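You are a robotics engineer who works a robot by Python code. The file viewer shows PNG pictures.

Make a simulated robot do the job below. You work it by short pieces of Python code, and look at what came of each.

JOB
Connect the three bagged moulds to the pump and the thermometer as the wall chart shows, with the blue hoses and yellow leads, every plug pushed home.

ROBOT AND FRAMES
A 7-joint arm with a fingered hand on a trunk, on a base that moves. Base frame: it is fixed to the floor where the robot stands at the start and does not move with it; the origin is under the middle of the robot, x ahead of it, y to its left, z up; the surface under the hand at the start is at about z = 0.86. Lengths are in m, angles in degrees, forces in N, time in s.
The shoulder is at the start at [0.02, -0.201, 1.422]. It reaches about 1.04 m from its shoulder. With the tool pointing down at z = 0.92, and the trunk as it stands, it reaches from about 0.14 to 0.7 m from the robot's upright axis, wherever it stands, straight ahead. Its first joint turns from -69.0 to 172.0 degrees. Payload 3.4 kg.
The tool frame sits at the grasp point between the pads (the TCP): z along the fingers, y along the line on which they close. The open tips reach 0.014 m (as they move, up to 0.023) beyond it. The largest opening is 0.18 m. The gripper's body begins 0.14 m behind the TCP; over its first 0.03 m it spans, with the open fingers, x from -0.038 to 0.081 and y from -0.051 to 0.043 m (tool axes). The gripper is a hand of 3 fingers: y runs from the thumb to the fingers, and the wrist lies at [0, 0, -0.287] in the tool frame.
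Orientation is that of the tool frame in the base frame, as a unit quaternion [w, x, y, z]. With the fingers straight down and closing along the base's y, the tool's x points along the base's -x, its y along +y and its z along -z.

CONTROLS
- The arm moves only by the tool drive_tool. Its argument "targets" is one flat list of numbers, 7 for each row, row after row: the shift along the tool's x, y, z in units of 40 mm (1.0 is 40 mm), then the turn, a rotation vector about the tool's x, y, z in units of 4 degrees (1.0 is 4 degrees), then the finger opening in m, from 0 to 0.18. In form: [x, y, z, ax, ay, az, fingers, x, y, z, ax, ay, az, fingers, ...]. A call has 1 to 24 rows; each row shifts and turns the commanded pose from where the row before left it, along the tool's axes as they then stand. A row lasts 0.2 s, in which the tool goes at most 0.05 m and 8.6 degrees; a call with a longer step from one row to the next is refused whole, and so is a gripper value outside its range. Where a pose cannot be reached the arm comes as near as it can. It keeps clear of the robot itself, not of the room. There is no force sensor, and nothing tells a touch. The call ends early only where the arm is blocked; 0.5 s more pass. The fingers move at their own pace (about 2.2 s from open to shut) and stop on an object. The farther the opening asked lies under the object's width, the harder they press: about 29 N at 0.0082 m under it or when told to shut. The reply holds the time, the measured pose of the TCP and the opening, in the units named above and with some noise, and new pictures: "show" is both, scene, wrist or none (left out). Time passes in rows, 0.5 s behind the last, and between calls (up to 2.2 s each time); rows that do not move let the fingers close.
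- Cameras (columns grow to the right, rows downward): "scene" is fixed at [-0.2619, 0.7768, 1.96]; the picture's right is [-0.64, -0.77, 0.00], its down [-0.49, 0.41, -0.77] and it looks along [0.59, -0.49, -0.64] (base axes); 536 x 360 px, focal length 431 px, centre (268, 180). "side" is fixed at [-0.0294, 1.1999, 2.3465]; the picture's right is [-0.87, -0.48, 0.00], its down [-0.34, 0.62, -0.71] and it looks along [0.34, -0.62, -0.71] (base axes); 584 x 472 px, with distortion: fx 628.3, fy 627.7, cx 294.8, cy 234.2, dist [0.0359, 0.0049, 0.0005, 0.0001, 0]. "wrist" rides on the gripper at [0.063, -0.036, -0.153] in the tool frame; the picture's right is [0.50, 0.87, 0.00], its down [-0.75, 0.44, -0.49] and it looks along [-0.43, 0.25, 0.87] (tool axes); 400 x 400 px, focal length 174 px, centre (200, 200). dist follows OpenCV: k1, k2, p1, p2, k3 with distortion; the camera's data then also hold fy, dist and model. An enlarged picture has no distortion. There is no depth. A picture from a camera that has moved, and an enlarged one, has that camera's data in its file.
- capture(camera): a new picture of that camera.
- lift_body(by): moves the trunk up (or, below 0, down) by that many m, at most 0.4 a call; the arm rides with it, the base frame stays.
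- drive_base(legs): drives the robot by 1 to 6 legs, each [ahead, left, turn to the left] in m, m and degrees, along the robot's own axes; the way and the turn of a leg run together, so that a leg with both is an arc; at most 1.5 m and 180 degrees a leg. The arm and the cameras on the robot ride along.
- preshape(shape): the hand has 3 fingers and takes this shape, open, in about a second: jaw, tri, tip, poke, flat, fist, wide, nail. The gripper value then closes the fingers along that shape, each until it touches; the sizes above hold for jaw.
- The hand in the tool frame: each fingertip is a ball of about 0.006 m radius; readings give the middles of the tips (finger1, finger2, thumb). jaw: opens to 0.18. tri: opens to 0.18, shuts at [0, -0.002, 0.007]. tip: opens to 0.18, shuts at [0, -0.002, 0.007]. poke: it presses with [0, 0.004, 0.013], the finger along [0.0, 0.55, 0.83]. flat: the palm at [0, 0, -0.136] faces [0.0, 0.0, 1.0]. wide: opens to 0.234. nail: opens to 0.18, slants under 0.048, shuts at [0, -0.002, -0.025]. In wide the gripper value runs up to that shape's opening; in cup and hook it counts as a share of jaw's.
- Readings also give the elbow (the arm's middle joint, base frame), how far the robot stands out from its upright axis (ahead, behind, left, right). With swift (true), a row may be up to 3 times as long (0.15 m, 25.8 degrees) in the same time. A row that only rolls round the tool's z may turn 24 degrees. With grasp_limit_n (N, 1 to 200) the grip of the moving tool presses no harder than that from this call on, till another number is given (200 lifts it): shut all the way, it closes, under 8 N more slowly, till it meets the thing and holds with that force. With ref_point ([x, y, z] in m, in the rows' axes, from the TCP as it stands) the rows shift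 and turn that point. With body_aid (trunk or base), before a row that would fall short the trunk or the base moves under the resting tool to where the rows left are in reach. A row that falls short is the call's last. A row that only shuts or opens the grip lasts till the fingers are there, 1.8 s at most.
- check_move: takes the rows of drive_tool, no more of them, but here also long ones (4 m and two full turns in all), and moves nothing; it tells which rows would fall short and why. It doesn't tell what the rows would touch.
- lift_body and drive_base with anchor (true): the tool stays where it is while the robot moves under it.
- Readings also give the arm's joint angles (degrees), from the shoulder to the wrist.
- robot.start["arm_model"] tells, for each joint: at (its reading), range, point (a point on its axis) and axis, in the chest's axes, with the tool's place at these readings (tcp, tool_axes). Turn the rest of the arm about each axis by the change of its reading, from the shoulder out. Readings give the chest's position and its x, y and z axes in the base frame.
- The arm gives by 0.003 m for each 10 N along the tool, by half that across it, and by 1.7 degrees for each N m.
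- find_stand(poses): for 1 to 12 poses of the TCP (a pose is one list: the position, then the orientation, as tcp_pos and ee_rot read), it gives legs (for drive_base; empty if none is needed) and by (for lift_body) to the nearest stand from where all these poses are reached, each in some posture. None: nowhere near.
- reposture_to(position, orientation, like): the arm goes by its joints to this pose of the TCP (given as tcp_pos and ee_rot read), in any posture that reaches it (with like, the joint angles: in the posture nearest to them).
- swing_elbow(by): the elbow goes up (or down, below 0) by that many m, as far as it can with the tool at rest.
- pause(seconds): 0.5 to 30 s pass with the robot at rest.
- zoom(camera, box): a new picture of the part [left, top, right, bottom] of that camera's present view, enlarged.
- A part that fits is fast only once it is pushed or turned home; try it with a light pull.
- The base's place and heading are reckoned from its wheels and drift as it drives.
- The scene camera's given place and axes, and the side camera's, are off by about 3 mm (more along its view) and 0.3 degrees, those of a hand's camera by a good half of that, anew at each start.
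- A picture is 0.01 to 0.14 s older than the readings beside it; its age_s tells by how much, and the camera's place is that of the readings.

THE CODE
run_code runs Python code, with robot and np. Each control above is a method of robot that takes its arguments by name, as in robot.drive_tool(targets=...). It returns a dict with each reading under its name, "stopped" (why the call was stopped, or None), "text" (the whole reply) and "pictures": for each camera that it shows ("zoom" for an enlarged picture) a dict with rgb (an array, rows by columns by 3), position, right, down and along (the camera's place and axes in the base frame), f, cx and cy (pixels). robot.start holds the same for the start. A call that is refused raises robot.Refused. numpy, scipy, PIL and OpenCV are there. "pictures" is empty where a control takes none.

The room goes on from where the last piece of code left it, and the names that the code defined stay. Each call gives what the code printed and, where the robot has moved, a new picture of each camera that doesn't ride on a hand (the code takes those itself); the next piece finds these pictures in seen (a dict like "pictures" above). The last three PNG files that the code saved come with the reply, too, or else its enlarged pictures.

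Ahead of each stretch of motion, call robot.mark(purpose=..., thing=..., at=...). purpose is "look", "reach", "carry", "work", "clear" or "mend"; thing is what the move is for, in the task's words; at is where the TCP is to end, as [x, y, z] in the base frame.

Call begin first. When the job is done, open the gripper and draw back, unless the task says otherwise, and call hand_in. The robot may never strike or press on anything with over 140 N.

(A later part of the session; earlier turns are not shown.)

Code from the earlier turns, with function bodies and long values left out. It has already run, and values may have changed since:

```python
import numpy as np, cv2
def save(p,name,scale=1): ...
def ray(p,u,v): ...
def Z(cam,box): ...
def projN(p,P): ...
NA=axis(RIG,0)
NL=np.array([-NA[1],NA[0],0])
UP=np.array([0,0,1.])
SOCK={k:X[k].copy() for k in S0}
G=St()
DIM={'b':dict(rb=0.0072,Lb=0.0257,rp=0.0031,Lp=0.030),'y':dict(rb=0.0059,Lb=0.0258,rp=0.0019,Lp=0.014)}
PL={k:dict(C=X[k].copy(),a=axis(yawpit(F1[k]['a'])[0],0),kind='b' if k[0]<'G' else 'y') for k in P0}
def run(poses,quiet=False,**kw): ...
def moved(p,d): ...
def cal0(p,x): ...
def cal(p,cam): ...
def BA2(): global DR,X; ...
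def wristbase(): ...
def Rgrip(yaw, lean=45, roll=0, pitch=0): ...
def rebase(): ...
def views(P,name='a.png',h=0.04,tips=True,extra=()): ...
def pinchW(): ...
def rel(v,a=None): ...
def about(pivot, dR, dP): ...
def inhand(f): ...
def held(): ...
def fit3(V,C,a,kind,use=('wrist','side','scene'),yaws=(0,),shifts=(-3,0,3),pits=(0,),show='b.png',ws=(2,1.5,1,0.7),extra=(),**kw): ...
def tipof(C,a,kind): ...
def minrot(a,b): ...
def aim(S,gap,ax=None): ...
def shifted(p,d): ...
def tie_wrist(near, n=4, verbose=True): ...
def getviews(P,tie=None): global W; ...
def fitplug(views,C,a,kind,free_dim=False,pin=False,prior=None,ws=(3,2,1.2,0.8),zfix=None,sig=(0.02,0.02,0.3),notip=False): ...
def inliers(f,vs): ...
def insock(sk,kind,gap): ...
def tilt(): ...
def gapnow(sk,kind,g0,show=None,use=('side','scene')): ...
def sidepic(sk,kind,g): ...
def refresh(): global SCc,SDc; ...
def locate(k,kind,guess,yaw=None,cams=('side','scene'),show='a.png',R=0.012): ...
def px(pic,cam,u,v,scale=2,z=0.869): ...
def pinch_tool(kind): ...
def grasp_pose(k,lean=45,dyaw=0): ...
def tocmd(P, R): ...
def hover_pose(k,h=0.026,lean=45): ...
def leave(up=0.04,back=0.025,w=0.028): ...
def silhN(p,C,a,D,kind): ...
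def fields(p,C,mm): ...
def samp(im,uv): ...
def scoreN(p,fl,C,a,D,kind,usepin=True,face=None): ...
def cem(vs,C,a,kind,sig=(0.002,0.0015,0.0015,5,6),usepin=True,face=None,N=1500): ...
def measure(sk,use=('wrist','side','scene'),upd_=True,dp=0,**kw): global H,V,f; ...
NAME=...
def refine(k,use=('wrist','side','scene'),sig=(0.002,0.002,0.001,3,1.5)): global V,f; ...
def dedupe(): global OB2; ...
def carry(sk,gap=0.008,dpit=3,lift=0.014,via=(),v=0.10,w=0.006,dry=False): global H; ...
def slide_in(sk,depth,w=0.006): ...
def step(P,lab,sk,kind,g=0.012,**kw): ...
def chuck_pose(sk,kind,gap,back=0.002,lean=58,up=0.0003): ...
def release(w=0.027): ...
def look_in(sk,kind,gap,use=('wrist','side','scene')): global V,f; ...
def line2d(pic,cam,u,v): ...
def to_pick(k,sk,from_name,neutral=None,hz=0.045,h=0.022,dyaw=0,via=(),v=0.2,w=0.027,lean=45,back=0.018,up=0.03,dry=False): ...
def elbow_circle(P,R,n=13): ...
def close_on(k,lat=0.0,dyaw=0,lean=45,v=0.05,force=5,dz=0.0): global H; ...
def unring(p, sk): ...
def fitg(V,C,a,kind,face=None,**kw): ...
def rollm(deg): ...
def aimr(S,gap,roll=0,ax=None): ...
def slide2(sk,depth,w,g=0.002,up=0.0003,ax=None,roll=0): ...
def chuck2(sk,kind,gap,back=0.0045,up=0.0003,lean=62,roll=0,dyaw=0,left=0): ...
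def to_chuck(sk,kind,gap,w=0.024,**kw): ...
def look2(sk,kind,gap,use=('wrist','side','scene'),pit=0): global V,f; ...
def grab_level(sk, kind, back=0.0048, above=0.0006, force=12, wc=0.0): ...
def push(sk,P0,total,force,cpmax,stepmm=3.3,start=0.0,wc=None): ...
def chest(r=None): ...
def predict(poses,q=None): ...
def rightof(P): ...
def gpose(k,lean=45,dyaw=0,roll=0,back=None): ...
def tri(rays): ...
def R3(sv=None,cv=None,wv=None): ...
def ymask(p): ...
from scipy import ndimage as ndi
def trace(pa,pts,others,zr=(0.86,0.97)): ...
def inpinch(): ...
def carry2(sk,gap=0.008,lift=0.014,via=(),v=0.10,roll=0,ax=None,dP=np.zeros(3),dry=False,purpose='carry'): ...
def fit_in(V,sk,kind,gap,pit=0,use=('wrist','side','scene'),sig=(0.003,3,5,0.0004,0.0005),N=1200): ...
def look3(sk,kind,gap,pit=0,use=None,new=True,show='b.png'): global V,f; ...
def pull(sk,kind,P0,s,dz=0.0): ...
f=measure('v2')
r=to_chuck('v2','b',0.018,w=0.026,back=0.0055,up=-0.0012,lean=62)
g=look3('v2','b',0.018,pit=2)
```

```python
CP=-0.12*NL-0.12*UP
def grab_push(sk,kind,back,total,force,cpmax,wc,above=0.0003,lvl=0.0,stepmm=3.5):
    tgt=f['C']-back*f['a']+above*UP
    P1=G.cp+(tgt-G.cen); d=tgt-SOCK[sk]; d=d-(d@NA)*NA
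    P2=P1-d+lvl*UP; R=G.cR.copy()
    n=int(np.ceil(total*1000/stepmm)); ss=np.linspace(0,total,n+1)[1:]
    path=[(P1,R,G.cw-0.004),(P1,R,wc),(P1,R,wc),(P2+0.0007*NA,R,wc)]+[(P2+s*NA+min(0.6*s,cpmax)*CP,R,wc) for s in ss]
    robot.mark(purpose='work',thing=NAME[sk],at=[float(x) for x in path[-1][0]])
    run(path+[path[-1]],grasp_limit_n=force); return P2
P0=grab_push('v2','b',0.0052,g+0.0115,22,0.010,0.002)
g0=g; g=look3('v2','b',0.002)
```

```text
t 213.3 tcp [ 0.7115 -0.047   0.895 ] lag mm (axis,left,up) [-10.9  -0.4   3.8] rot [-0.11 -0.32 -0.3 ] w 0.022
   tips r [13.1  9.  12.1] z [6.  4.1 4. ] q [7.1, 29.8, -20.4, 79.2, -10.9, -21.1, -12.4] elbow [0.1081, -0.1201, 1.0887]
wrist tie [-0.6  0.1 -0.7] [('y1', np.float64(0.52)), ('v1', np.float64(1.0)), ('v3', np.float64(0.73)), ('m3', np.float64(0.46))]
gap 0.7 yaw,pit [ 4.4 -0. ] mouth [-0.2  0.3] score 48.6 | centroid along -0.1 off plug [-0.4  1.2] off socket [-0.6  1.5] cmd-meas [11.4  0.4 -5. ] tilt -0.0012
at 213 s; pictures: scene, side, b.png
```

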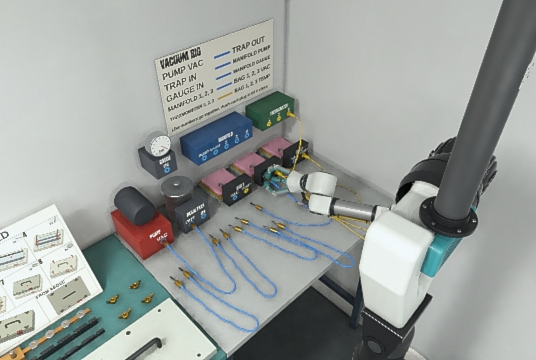

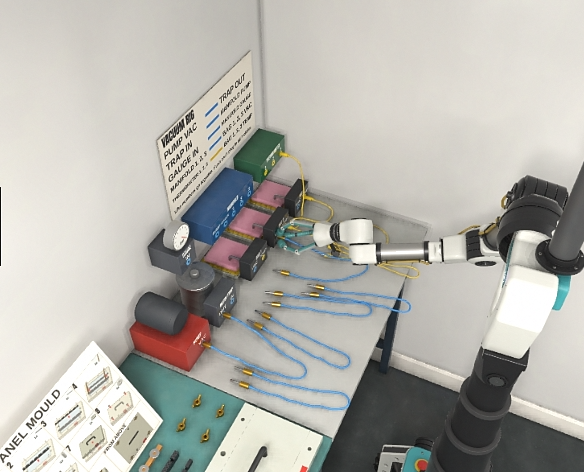

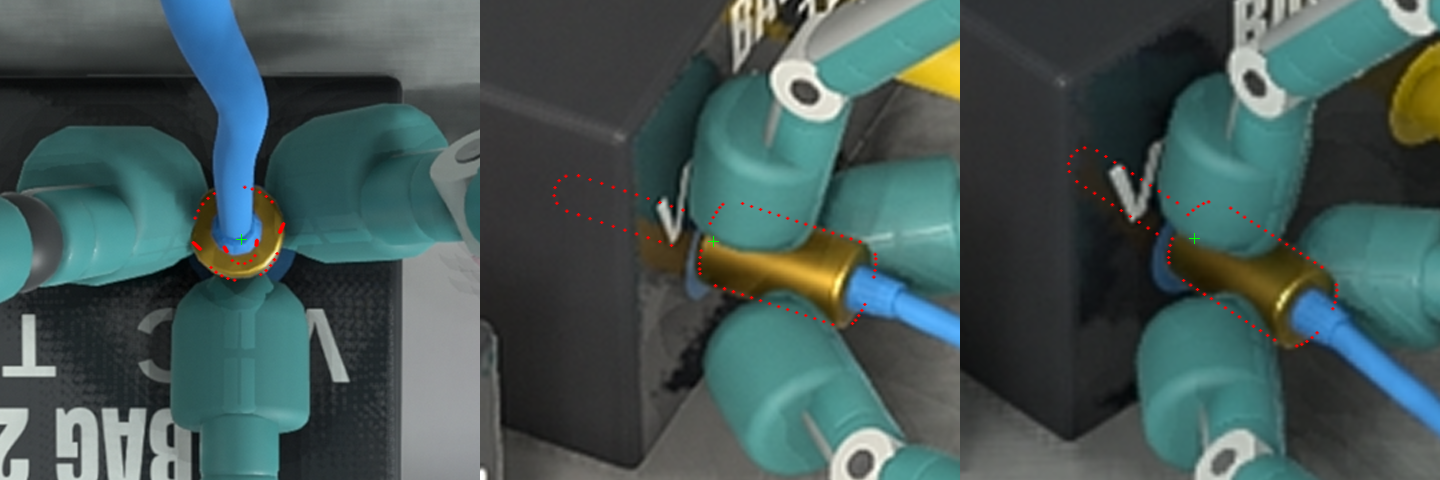

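```python
g=pull('v2','b',P0,g0-0.0035,-0.0005)
NEU=P0+(g0+0.0003)*NA-0.0005*UP
p1_=Z('side',[250,205,430,351]); save(p1_,'a.png',2)
W=wristbase(); save(W,'c.png',2)
```

```text
wrist tie [ 0.2  0.2 -0.6] [('y1', np.float64(0.52)), ('v1', np.float64(1.0)), ('v3', np.float64(0.75)), ('m2', np.float64(1.0))]
gap 0.7 yaw,pit [ 2.4 -1.7] mouth [-0.3  0.2] score 47.0 | centroid along -2.2 off plug [-0.3  0.6] off socket [-0.2  1.3] cmd-meas [-1.6  1.2 -4. ] tilt 0.003
at 215 s; pictures: scene, side, b.png, a.png, c.png
```

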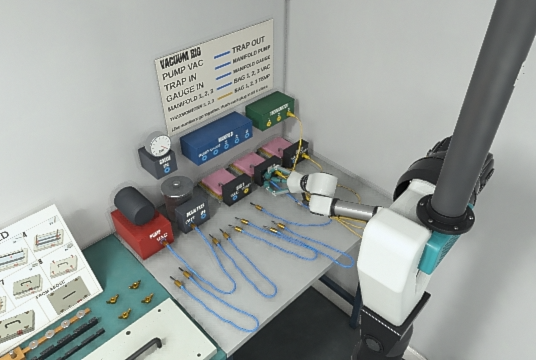

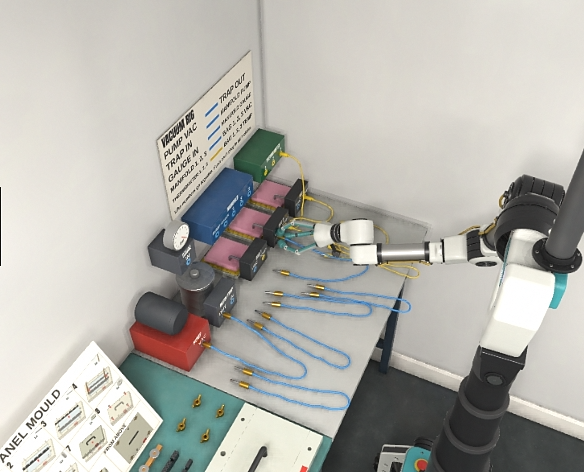

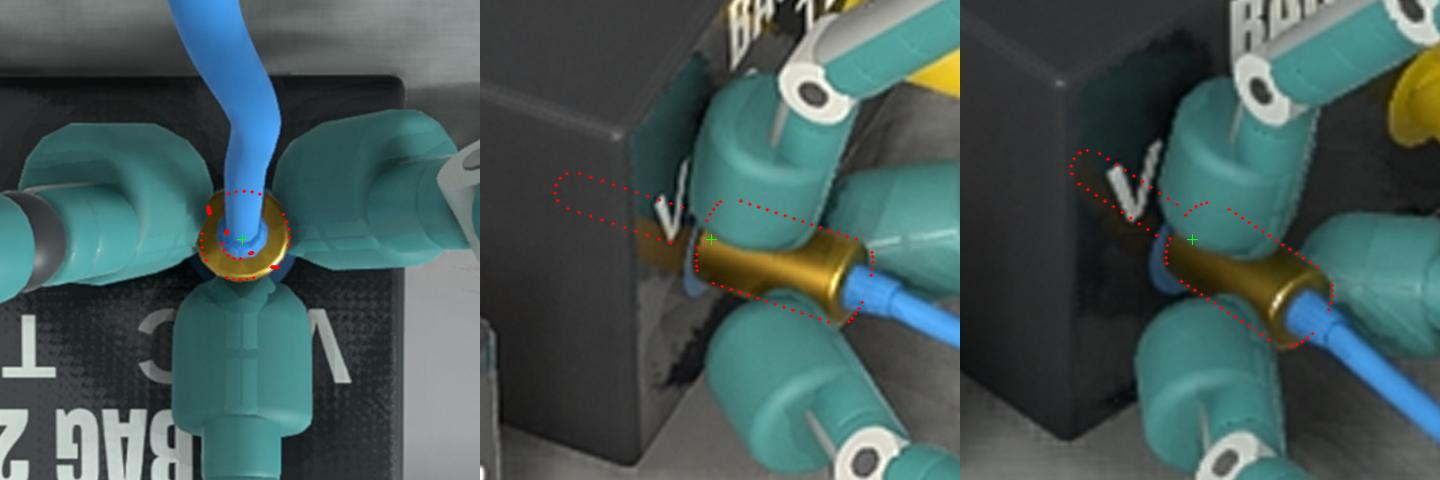

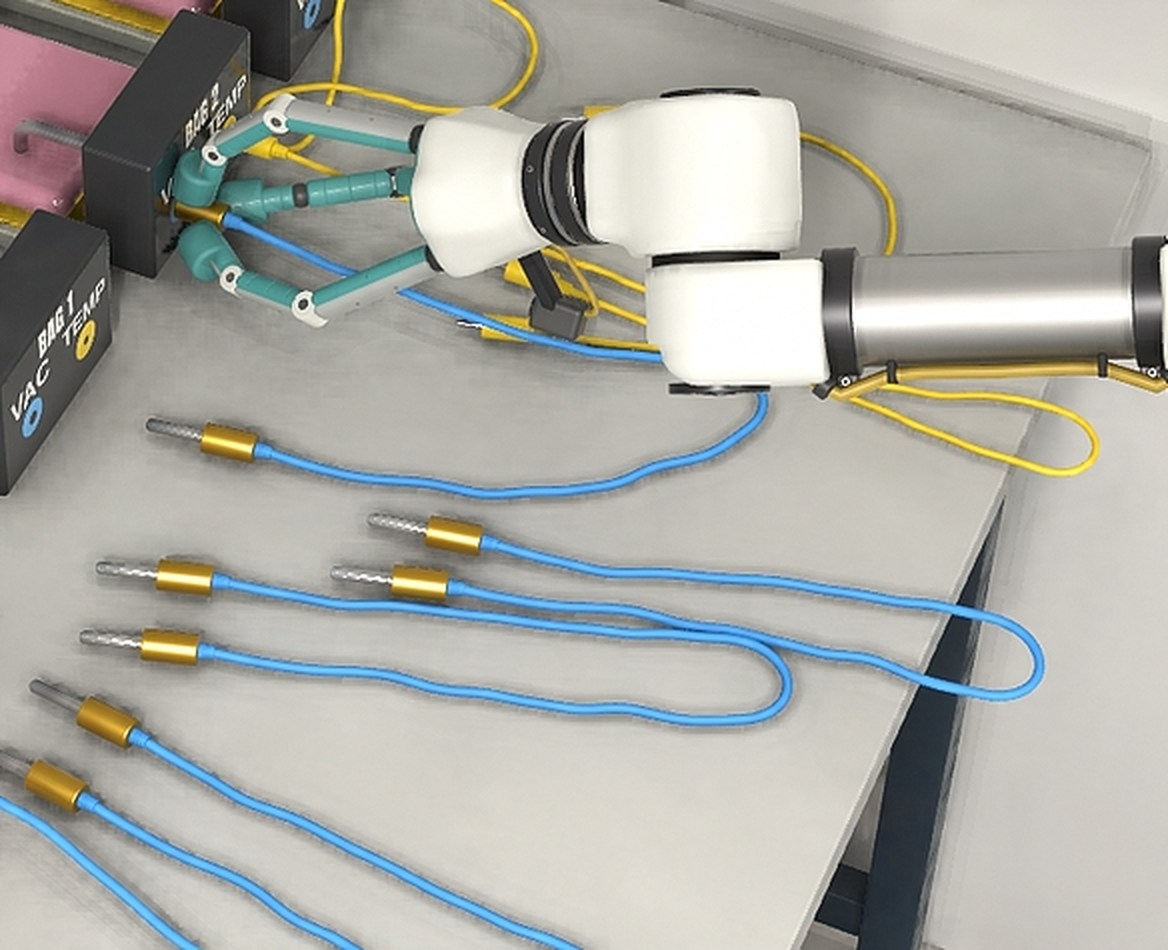

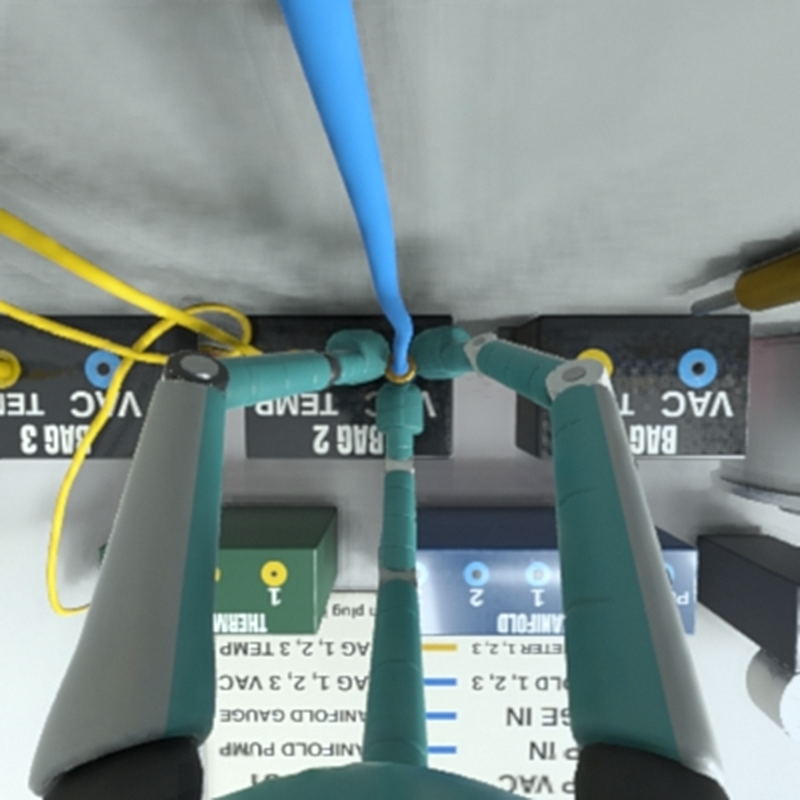

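```python
locate('F1','b',px(p1_,'side',229,442),16)
OFF=np.array([0.003,0.0012,-0.0015])
r=to_pick('F1','m2',NAME['v2'],neutral=NEU,w=0.026,v=0.15)
refine('F1')
p1_=Z('side',[250,205,430,351]); save(p1_,'a.png',2)
```

```text
F1 [0.6385 0.0657 0.8694] 11.7 [61, 60]
t 218.1 tcp [0.6311 0.0634 0.8981] lag mm (axis,left,up) [-1.5 -1.6 -0.6] rot [-0.31 -0.08 -0.26] w 0.025
   tips r [18.9 17.9 19.3] z [8.1 7.  7.3] q [9.7, 38.5, -36.4, 102.3, 6.5, -50.6, -16.0] elbow [0.1207, -0.1631, 1.1183]
stands out [0.662, 0.278, 0.256, 0.517]
wrist tie [ 0.2 -0.3  1. ] [('y1', np.float64(0.81)), ('v1', np.float64(1.0)), ('y2', np.float64(0.56)), ('m1', np.float64(0.73))]
C [0.639  0.0654 0.8691] yaw,pitch [12.1 -0.1] score 86.3 | plug - pinch [ 10.7   0.3 -19.7]
moved [ 0.4 -0.4 -0.3]
at 218 s; pictures: scene, side, b.png, a.png
```

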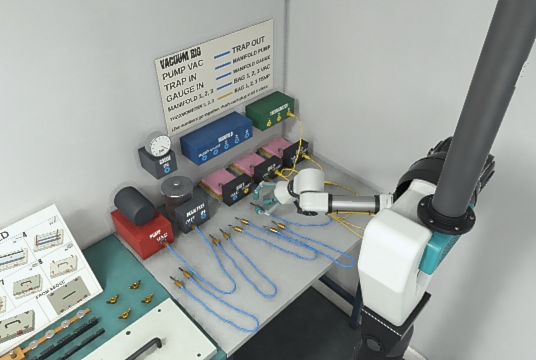

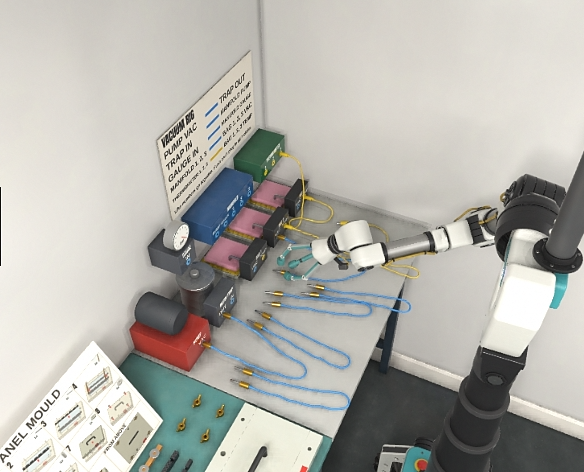

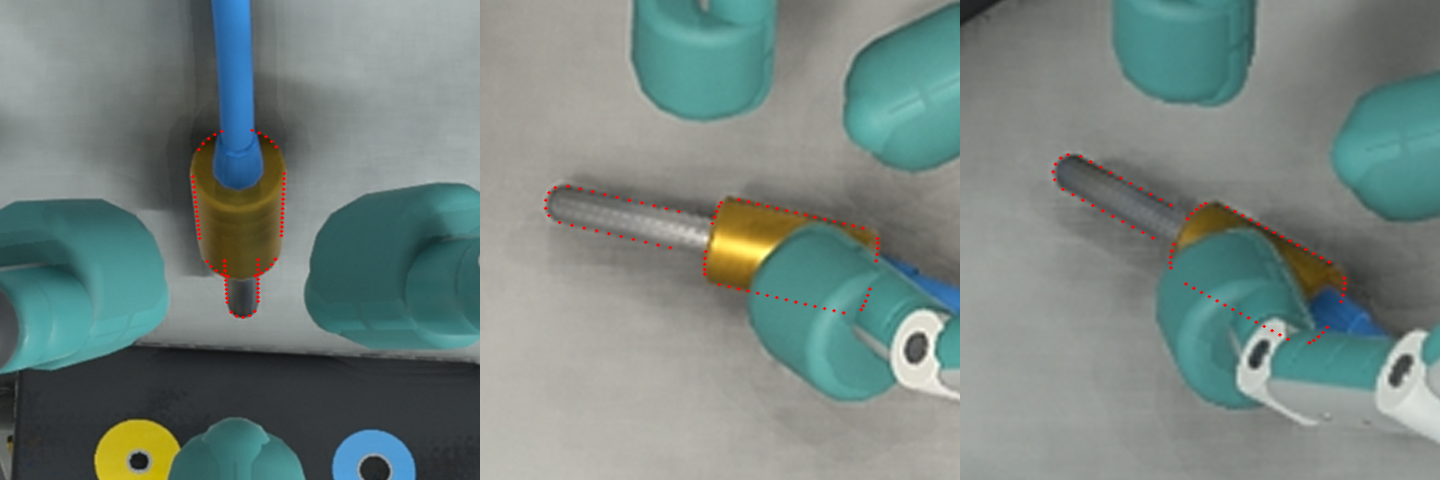

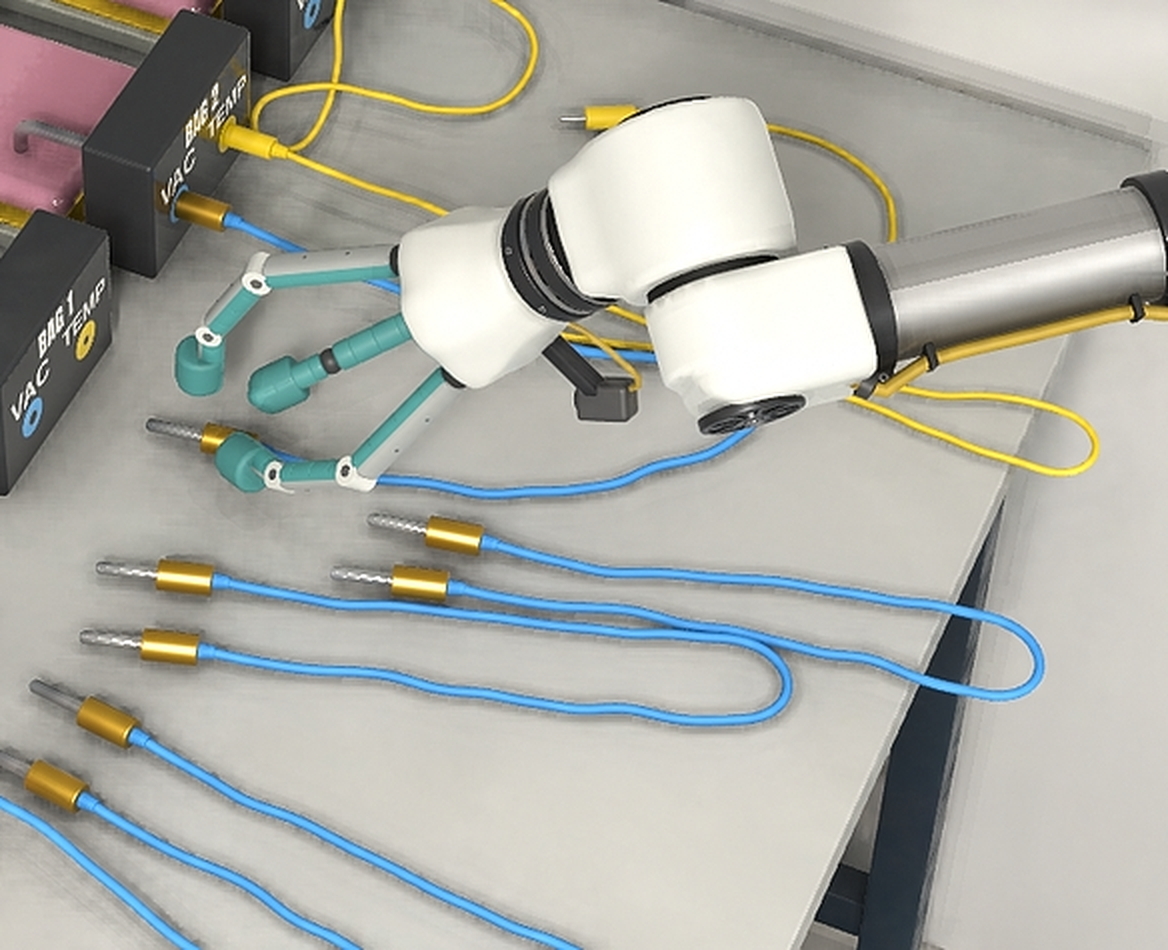

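```python
def pick_carry(k,sk,via,lift=0.018,gap=0.007,dP=np.zeros(3),roll=0,v=0.12,dyaw=0,ax=None,**kw):
    global f
    robot.mark(purpose='reach',thing=NAME[sk],at=[float(x) for x in grasp_pose(k)[0]])
    close_on(k,dyaw=dyaw,**kw)
    f=measure(None,show='b.png'); inpinch()
    if abs(rel(f['C']-PL[k]['C'])).max()<3.5 and G.w>0.012:
        carry2(sk,gap,lift,via=via,roll=roll,dP=dP,v=v,ax=ax)
        f=measure(sk,sig=(0.003,0.002,0.002,4,5)); inpinch()
pick_carry('F1','m2',[((0.652,0.052,0.968),0.4),((0.722,0.022,1.045),0.9)],dP=np.array([0.0015,0.001,0.0015]))
p1_=Z('side',[215,165,415,327]); save(p1_,'a.png',2)
```

```text
t 220.2 tcp [0.6373 0.0635 0.8772] lag mm (axis,left,up) [-1.2 -2.8  1.9] rot [-0.44 -0.04 -0.39] w 0.0155
   tips r [13.7 10.4 12.1] z [7.  5.5 6.4] q [10.3, 37.2, -37.1, 97.9, 6.6, -47.0, -17.0] elbow [0.1238, -0.1517, 1.1134]
tilt 0.0024 0.002
wrist tie [ 0.6 -0.1 -0.5] [('y1', np.float64(0.88)), ('v1', np.float64(1.0)), ('y2', np.float64(0.79)), ('tin', np.float64(0.44))]
C [0.6404 0.0655 0.8684] yaw,pitch [ 9.1 -0.3] score 64.2 | plug - pinch [ 4.1 -0.  -0.7]
in hand change [ 0.2  0.8 -1.1] lean_eff 45.2 dw [-0.   0.   0.1]
   plug-pinch [ 4.   0.9 -0.3] top finger-plug [ 7.9 -0.4 12.3]
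end [0.766 0.021 1.061] q [ 35.   39.7 -35.9  94.1  26.9 -63.1 -25.5] elbow [ 0.239 -0.153  1.184] 0.437 wrist max right 0.336
t 223.1 tcp [0.7636 0.0205 1.0611] lag mm (axis,left,up) [-2.1 -0.7 -0.3] rot [-0.25  0.11 -0.09] w 0.0153
   tips r [13.4 10.4 12.9] z [7.4 5.5 6.5] q [34.4, 40.1, -35.7, 96.0, 26.1, -64.2, -24.6] elbow [0.237, -0.1571, 1.1812]
[0.782, 0.278, 0.256, 0.527] 0.0034
wrist tie [-1.2  1.1 -0.4] [('m1', np.float64(1.0)), ('m3', np.float64(0.54)), ('mp', np.float64(0.73)), ('t1', np.float64(1.0))]
C [0.7664 0.0201 1.0514] yaw,pitch [3.  0.6] score 61.3 | plug - pinch [ 3.5  0.2 -2. ]
tip - socket [-7.   0.2 -1.2] front-socket [-37.    0.8  -1.5]
in hand change [-0.2 -0.5 -1.3] lean_eff 44.4 dw [ 0.  -0.2  0. ]
   plug-pinch [ 3.8  0.5 -1.6] top finger-plug [ 8.3  0.4 13.5]
at 224 s; pictures: scene, side, b.png, a.png
```

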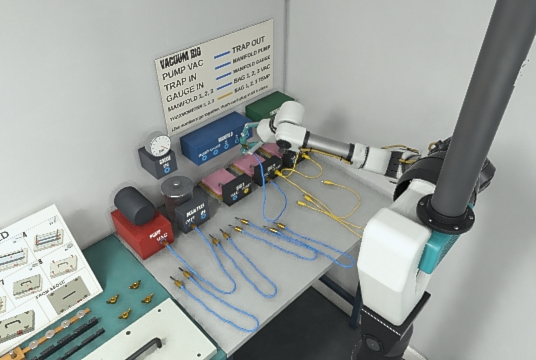

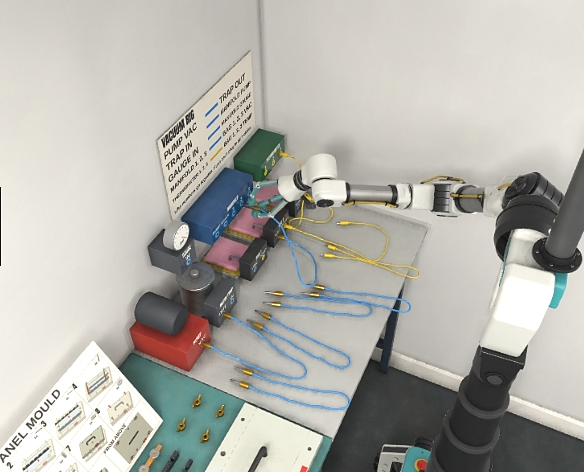

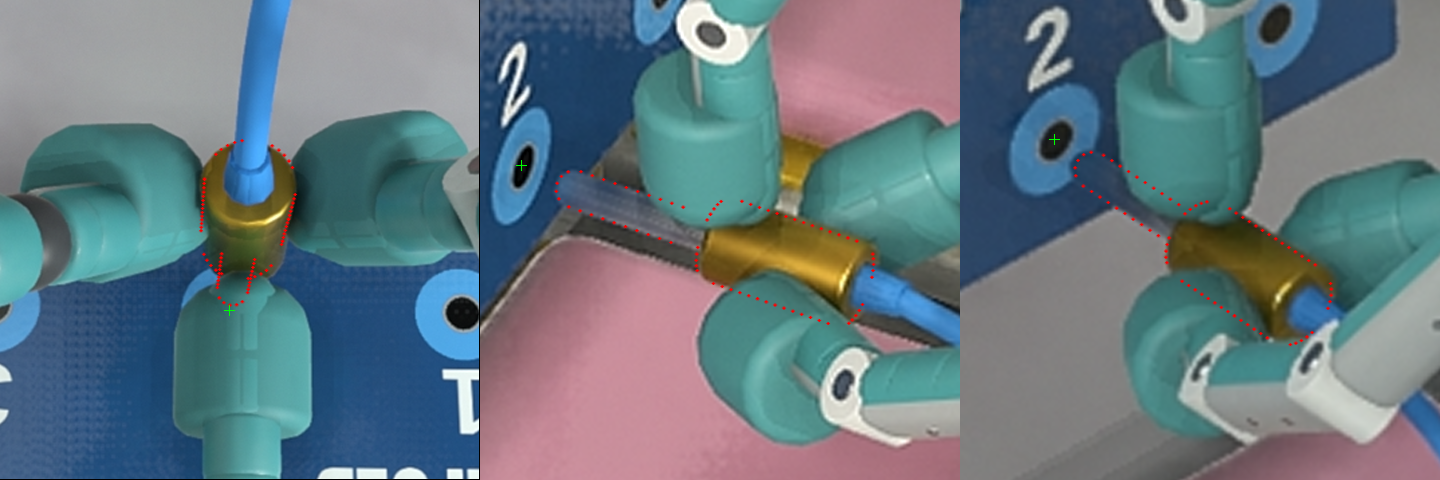

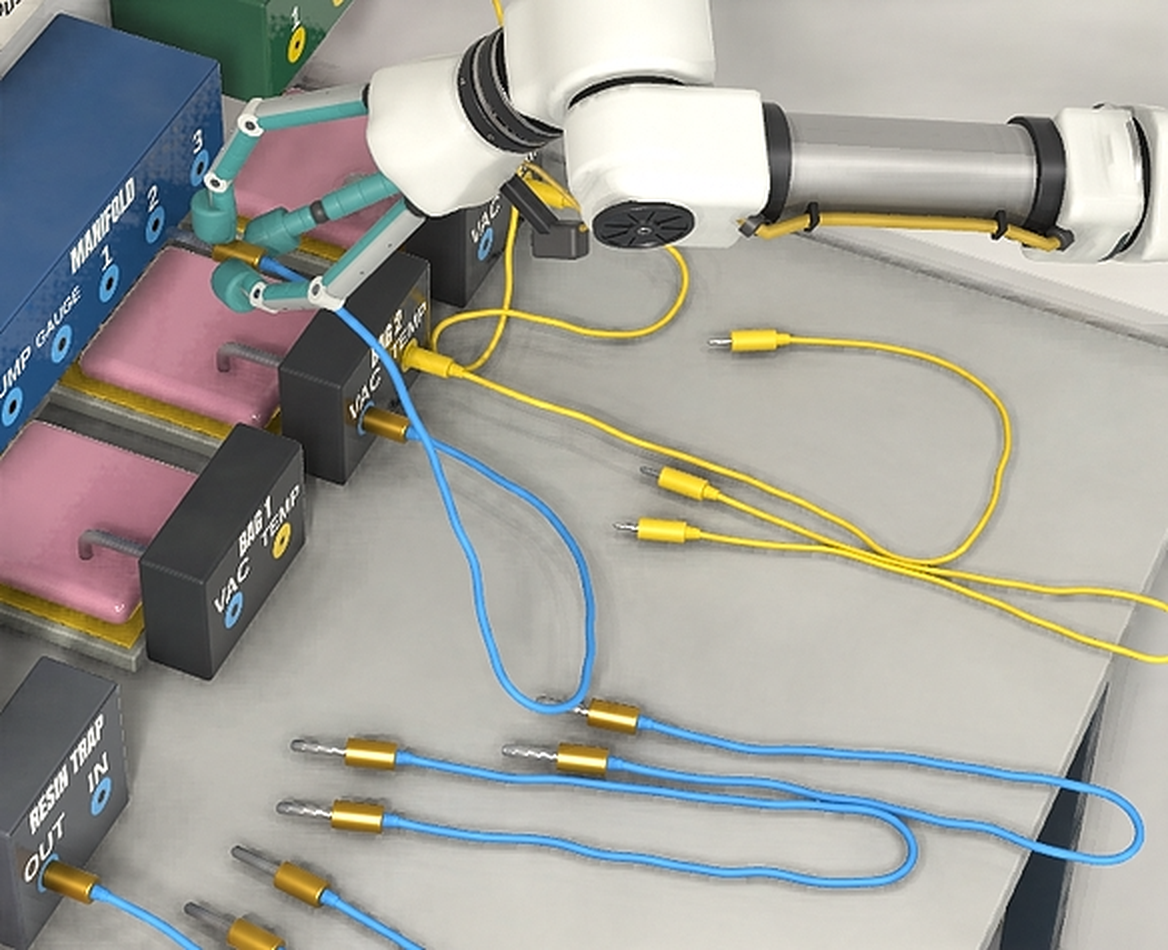

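```python
def slide_chuck(sk,lean=68,roll=0,dyaw=0,depth=0.013,ax=None):
    global f
    r=slide2(sk,depth,G.cw,g=0.004,up=0.0004,ax=ax); print(tilt())
    f=measure(sk,show='a.png'); inpinch()
    gap=-rel(f['C']+f['a']*DIM['b']['Lb']/2-SOCK[sk])[0]/1000
    if gap>0.0225 or G.w<0.011: print('NOT IN'); return None
    r=to_chuck(sk,'b',gap+0.0005,w=0.026,back=0.0065,up=-0.0015,lean=lean,roll=roll,dyaw=dyaw); print(r['stands out'])
    return look3(sk,'b',gap,pit=2)
g=slide_chuck('m2')
```

```text
t 225.6 tcp [0.7829 0.02   1.0647] lag mm (axis,left,up) [-3.  -1.5  1.2] rot [-0.33  0.15 -0.24] w 0.0131
   tips r [12.5  8.7 12.9] z [7.3 5.2 6.5] q [37.9, 38.8, -36.7, 91.4, 28.6, -63.6, -27.7] elbow [0.2521, -0.1446, 1.1932]
0.0031
wrist tie [-0.4 -0.2 -0.2] [('m1', np.float64(0.58)), ('mp', np.float64(1.0)), ('t1', np.float64(1.0))]
C [0.7844 0.0194 1.0529] yaw,pitch [ 1.6 -3.9] score 51.8 | plug - pinch [ 2.2  0.1 -3. ]
tip - socket [10.8 -2.8 -3.1] front-socket [-19.1  -1.5  -1. ]
in hand change [-1.3 -0.5 -0.9] lean_eff 48.0 dw [-0.  -0.1 -0. ]
   plug-pinch [ 2.6  0.1 -2.5] top finger-plug [ 7.3  1.2 13.7]
t 228.3 tcp [0.7727 0.0197 1.0527] lag mm (axis,left,up) [-2.5 -1.9 -0. ] rot [-0.34  0.09 -0.26] w 0.0267
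   tips r [19.7 18.8 18.8] z [7.2 6.9 7.1] q [18.3, 31.9, -26.6, 91.9, -7.8, -37.7, -11.9] elbow [0.167, -0.1226, 1.1171]
[0.793, 0.278, 0.256, 0.48]
wrist tie [-1.   0.2 -0.8] [('m1', np.float64(0.54)), ('mp', np.float64(1.0)), ('t1', np.float64(1.0))]
gap 19.7 yaw,pit [3.7 1.3] mouth [-0.2 -0.8] score 51.3 | centroid along -5.1 off plug [ 0.1 -0.6] off socket [ 0.1 -2.2] cmd-meas [ 3.   2.  -0.7] tilt 0.0029
at 228 s; pictures: scene, side, a.png, b.png
```

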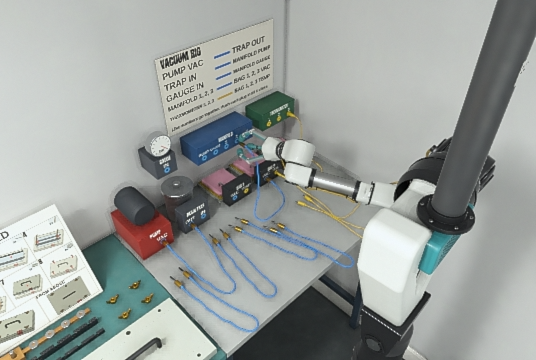

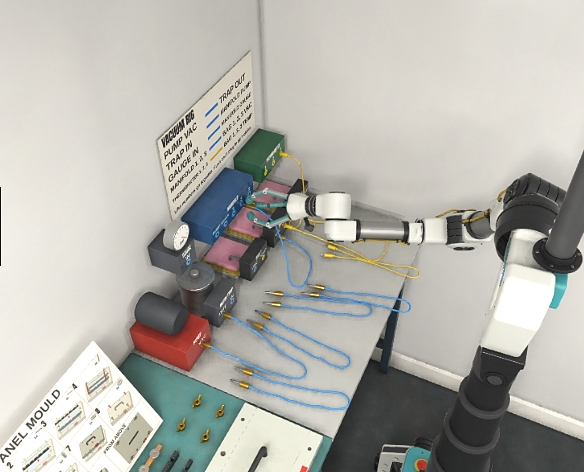

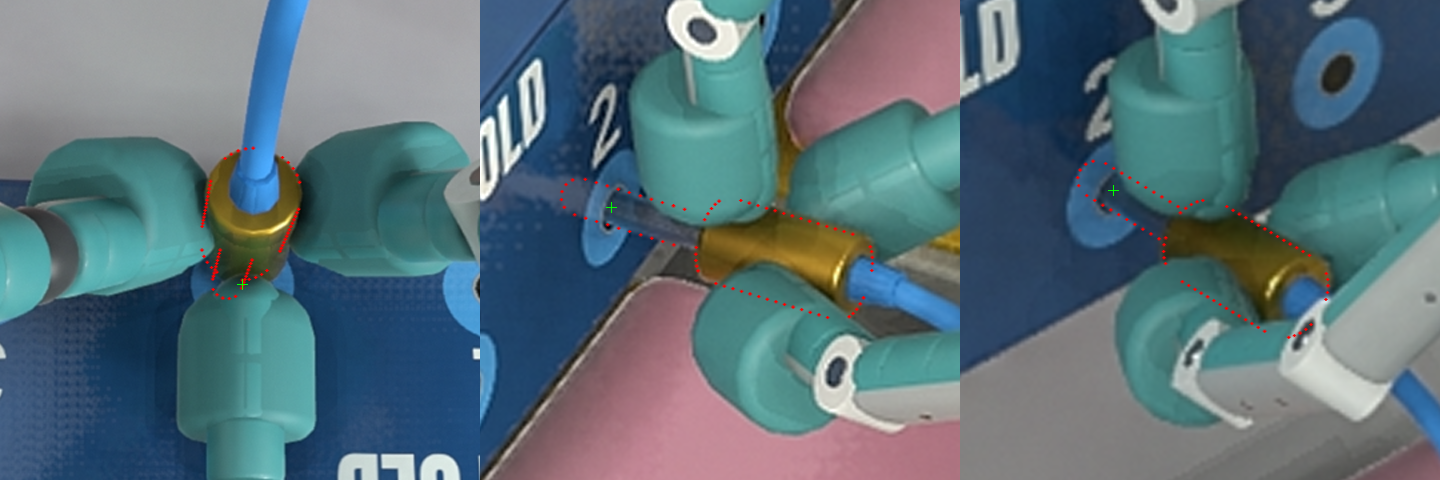

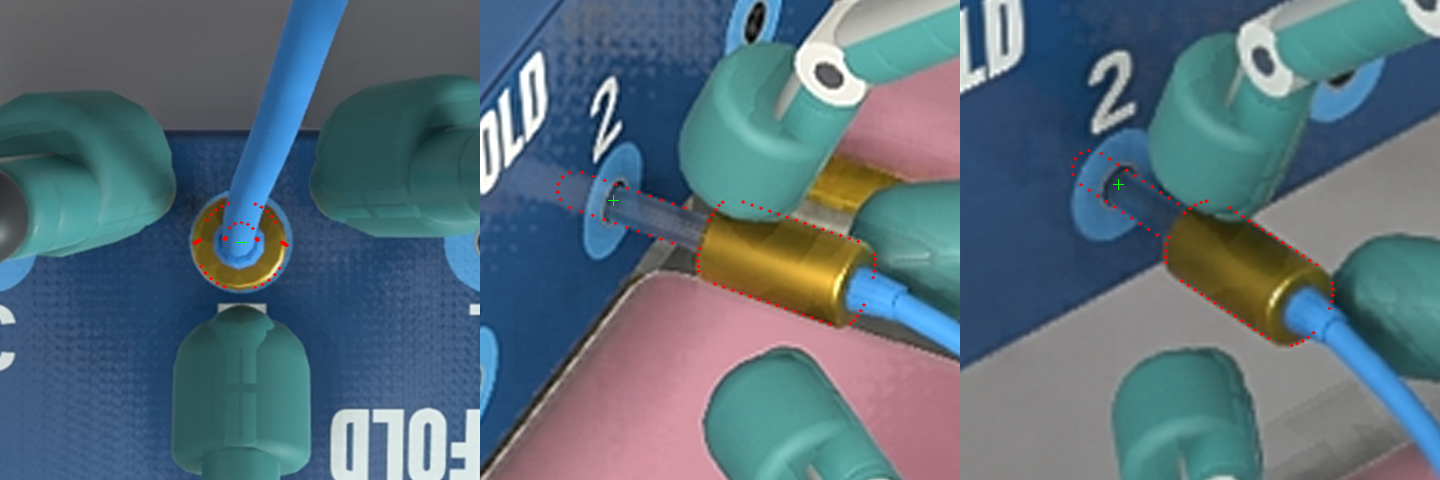

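```python
P0=grab_push('m2','b',0.0055,g+0.0112,22,0.010,0.002,lvl=-0.0003)
g0=g; g=look3('m2','b',0.002)
```

```text
t 231.9 tcp [0.7948 0.0209 1.0566] lag mm (axis,left,up) [-10.8  -1.    3.2] rot [-0.31 -0.1  -0.14] w 0.018
   tips r [12.2 10.4 11.3] z [6.  4.3 4.8] q [22.3, 30.7, -27.7, 86.6, -6.3, -35.8, -13.1] elbow [0.1888, -0.1099, 1.1227]
wrist tie [-0.6 -0.8 -1.4] [('mp', np.float64(1.0)), ('t1', np.float64(1.0))]
gap 0.7 yaw,pit [ 3.6 -0.7] mouth [-0.5 -0.1] score 45.7 | centroid along -1.7 off plug [-0.7  0.6] off socket [-1.1  0.7] cmd-meas [11.2  1.9 -2.9] tilt -0.0007
at 232 s; pictures: scene, side, b.png
```

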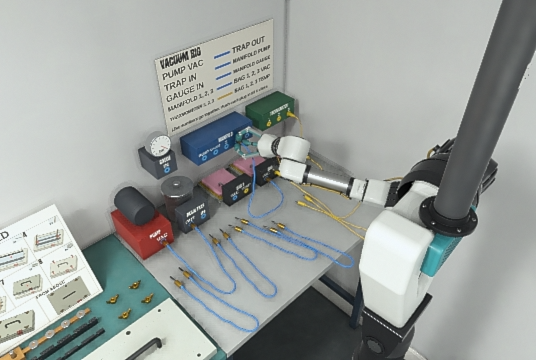

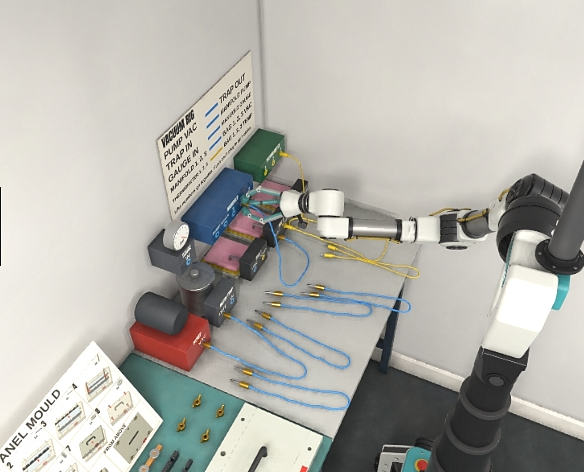

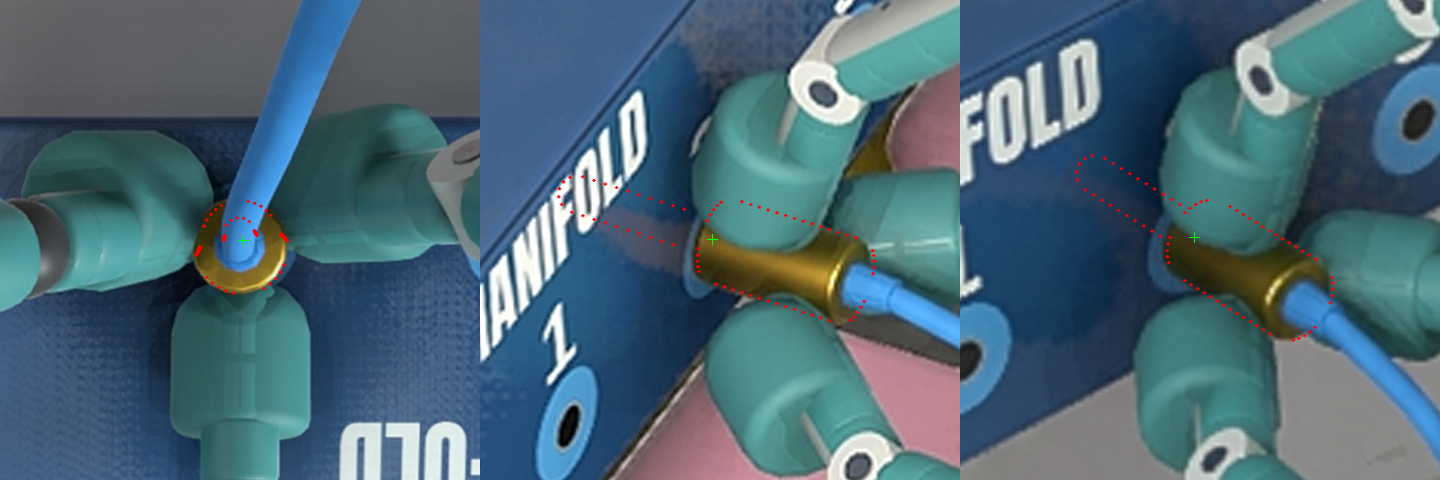

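```python
g=pull('m2','b',P0,g0-0.0035,-0.0003)
NEU=P0+(g0+0.0003)*NA-0.0003*UP
p1_=Z('side',[240,200,380,313]); save(p1_,'a.png',2)
p2_=Z('scene',[215,155,345,242]); save(p2_,'c.png',2)
```

```text
wrist tie [ 0.5  0.  -0.3] [('mp', np.float64(1.0)), ('t1', np.float64(1.0))]
gap 1.0 yaw,pit [3.5 0.8] mouth [-0.2  0.2] score 44.0 | centroid along -3.7 off plug [-0.8 -0.1] off socket [-0.9 -0.1] cmd-meas [-1.3  2.9 -1.2] tilt 0.004
at 233 s; pictures: scene, side, b.png, a.png, c.png
```

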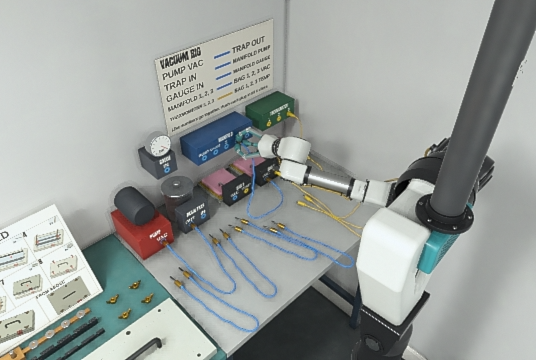

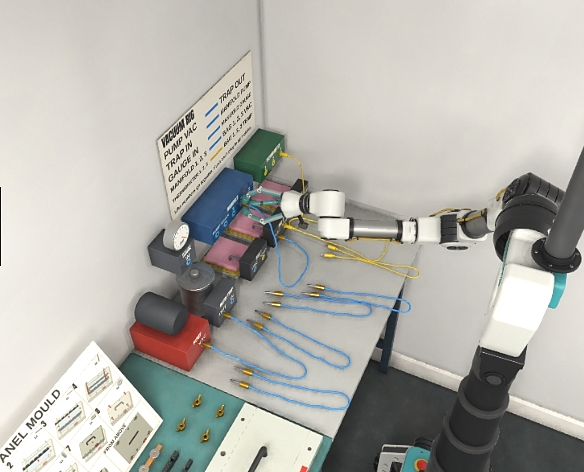

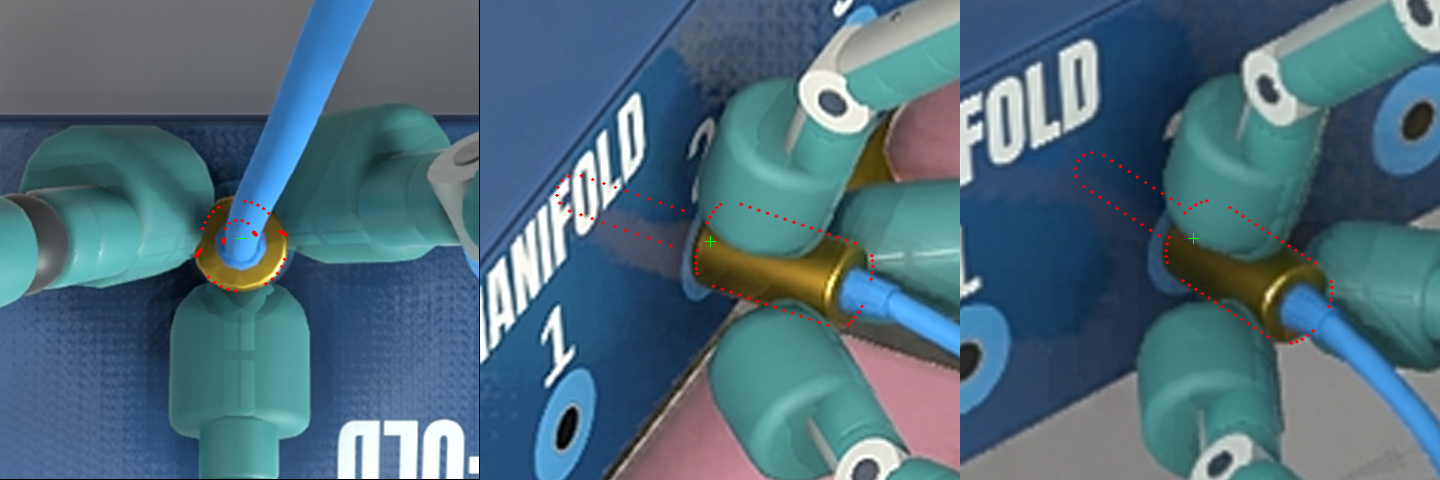

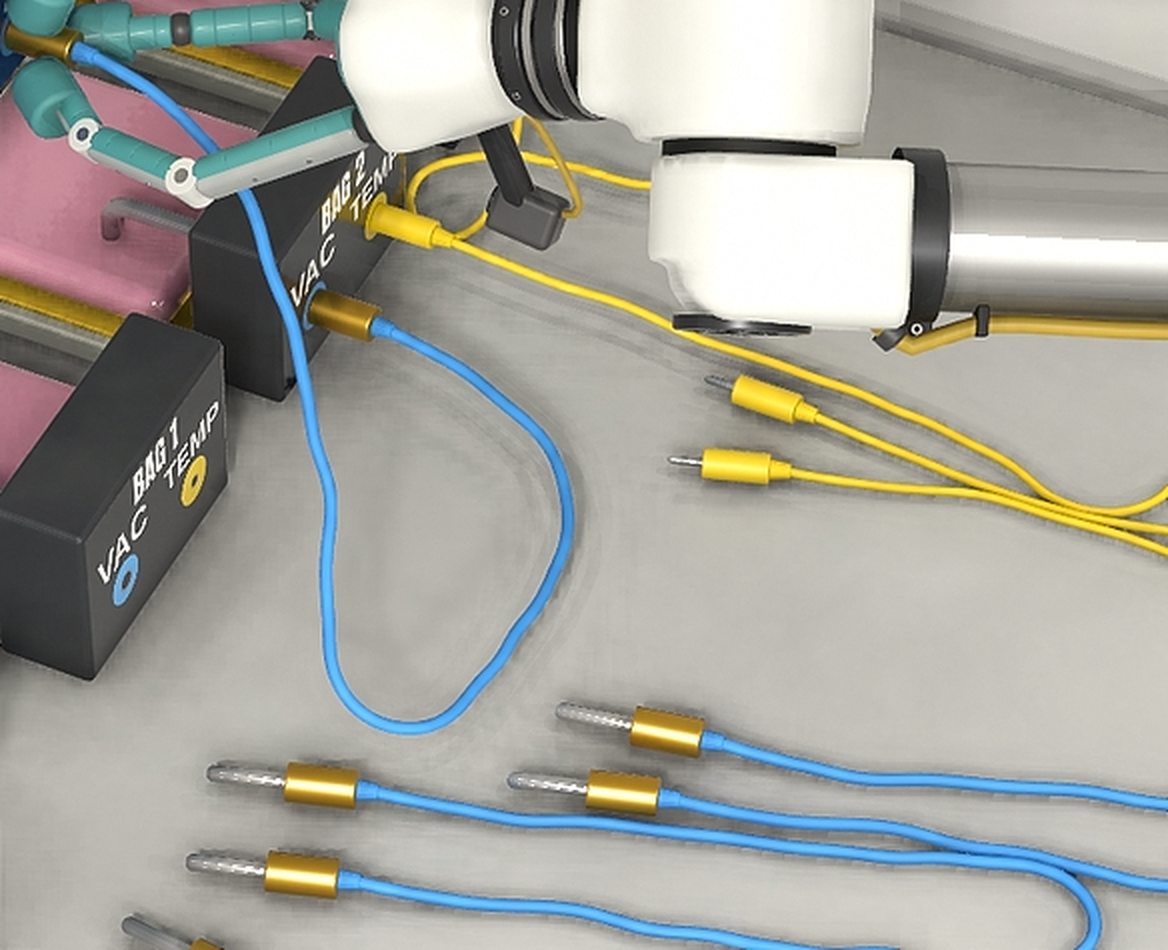

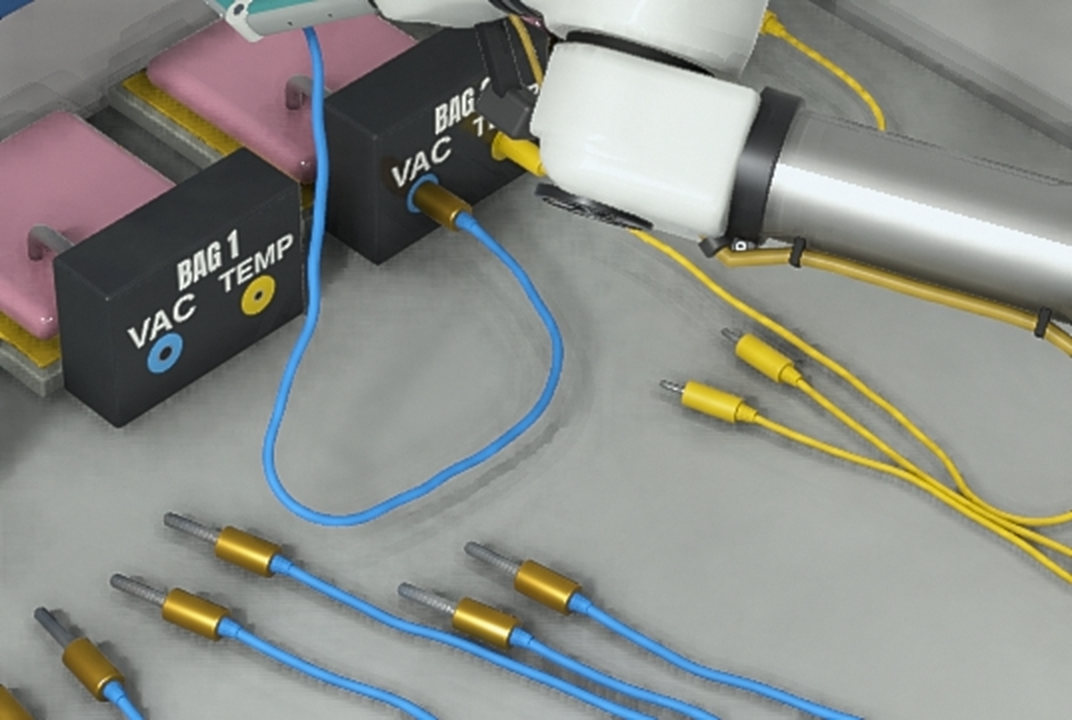

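```python
def bmask(p):
    I=p['rgb'].astype(float); return ((I[...,2]-I[...,0])>80)&(I[...,2]>150)&((I[...,2]-I[...,1])>30)
def traceb(pa,pts,others,zr=(0.86,0.97),mask=bmask):
    out=[]
    DT=[ndi.gaussian_filter(mask(o).astype(np.float32),2.0) for o in others]
    for u,v in pts:
        o,d=ray(pa,u/2,v/2); zs=np.arange(zr[0],zr[1],0.0003); P=o+np.outer((zs-o[2])/d[2],d)
        sc=np.ones(len(zs))
        for q,D in zip(others,DT):
            uv=projN(q,P); sc*=ndi.map_coordinates(D,[uv[:,1],uv[:,0]],order=1)+0.01
        pk=[i for i in range(1,len(zs)-1) if sc[i]>0.4 and sc[i]>=sc[max(0,i-15):i+15].max()]
        print((u,v),[tuple(P[i].round(3)) for i in pk]); out.append(P[sc.argmax()])
    return np.array(out)
s=cal(p1_,'side'); c=cal(p2_,'scene')
np.set_printoptions(legacy='1.25')
_=traceb(s,[(252,210),(283,300),(305,400),(328,480),(326,560),(329,650),(345,700),(400,729),(470,695),(540,600),(568,510),(520,415)],[c],(0.86,1.05))
locate('K1','y',px(p1_,'side',737,466),25); locate('K2','y',px(p1_,'side',768,398),5,show=None)
```

```text
(252, 210) [(0.709, 0.032, 1.018)]
(283, 300) [(0.687, 0.048, 0.997)]
(305, 400) [(0.668, 0.066, 0.971)]
(328, 480) [(0.648, 0.084, 0.954)]
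(326, 560) [(0.637, 0.105, 0.938)]
(329, 650) [(0.622, 0.13, 0.921)]
(345, 700) [(0.611, 0.138, 0.908)]
(400, 729) [(0.587, 0.139, 0.907)]
(470, 695) [(0.577, 0.106, 0.897), (0.522, 0.204, 1.028)]
(540, 600) [(0.58, 0.046, 0.888)]
(568, 510) [(0.595, -0.003, 0.884)]
(520, 415) [(0.634, -0.036, 0.886)]
K1 [ 0.5561 -0.0692  0.8675] 19.3 [60, 54]
K2 [ 0.5618 -0.1069  0.8675] 2.8 [61, 66]
at 233 s; pictures: a.png
```

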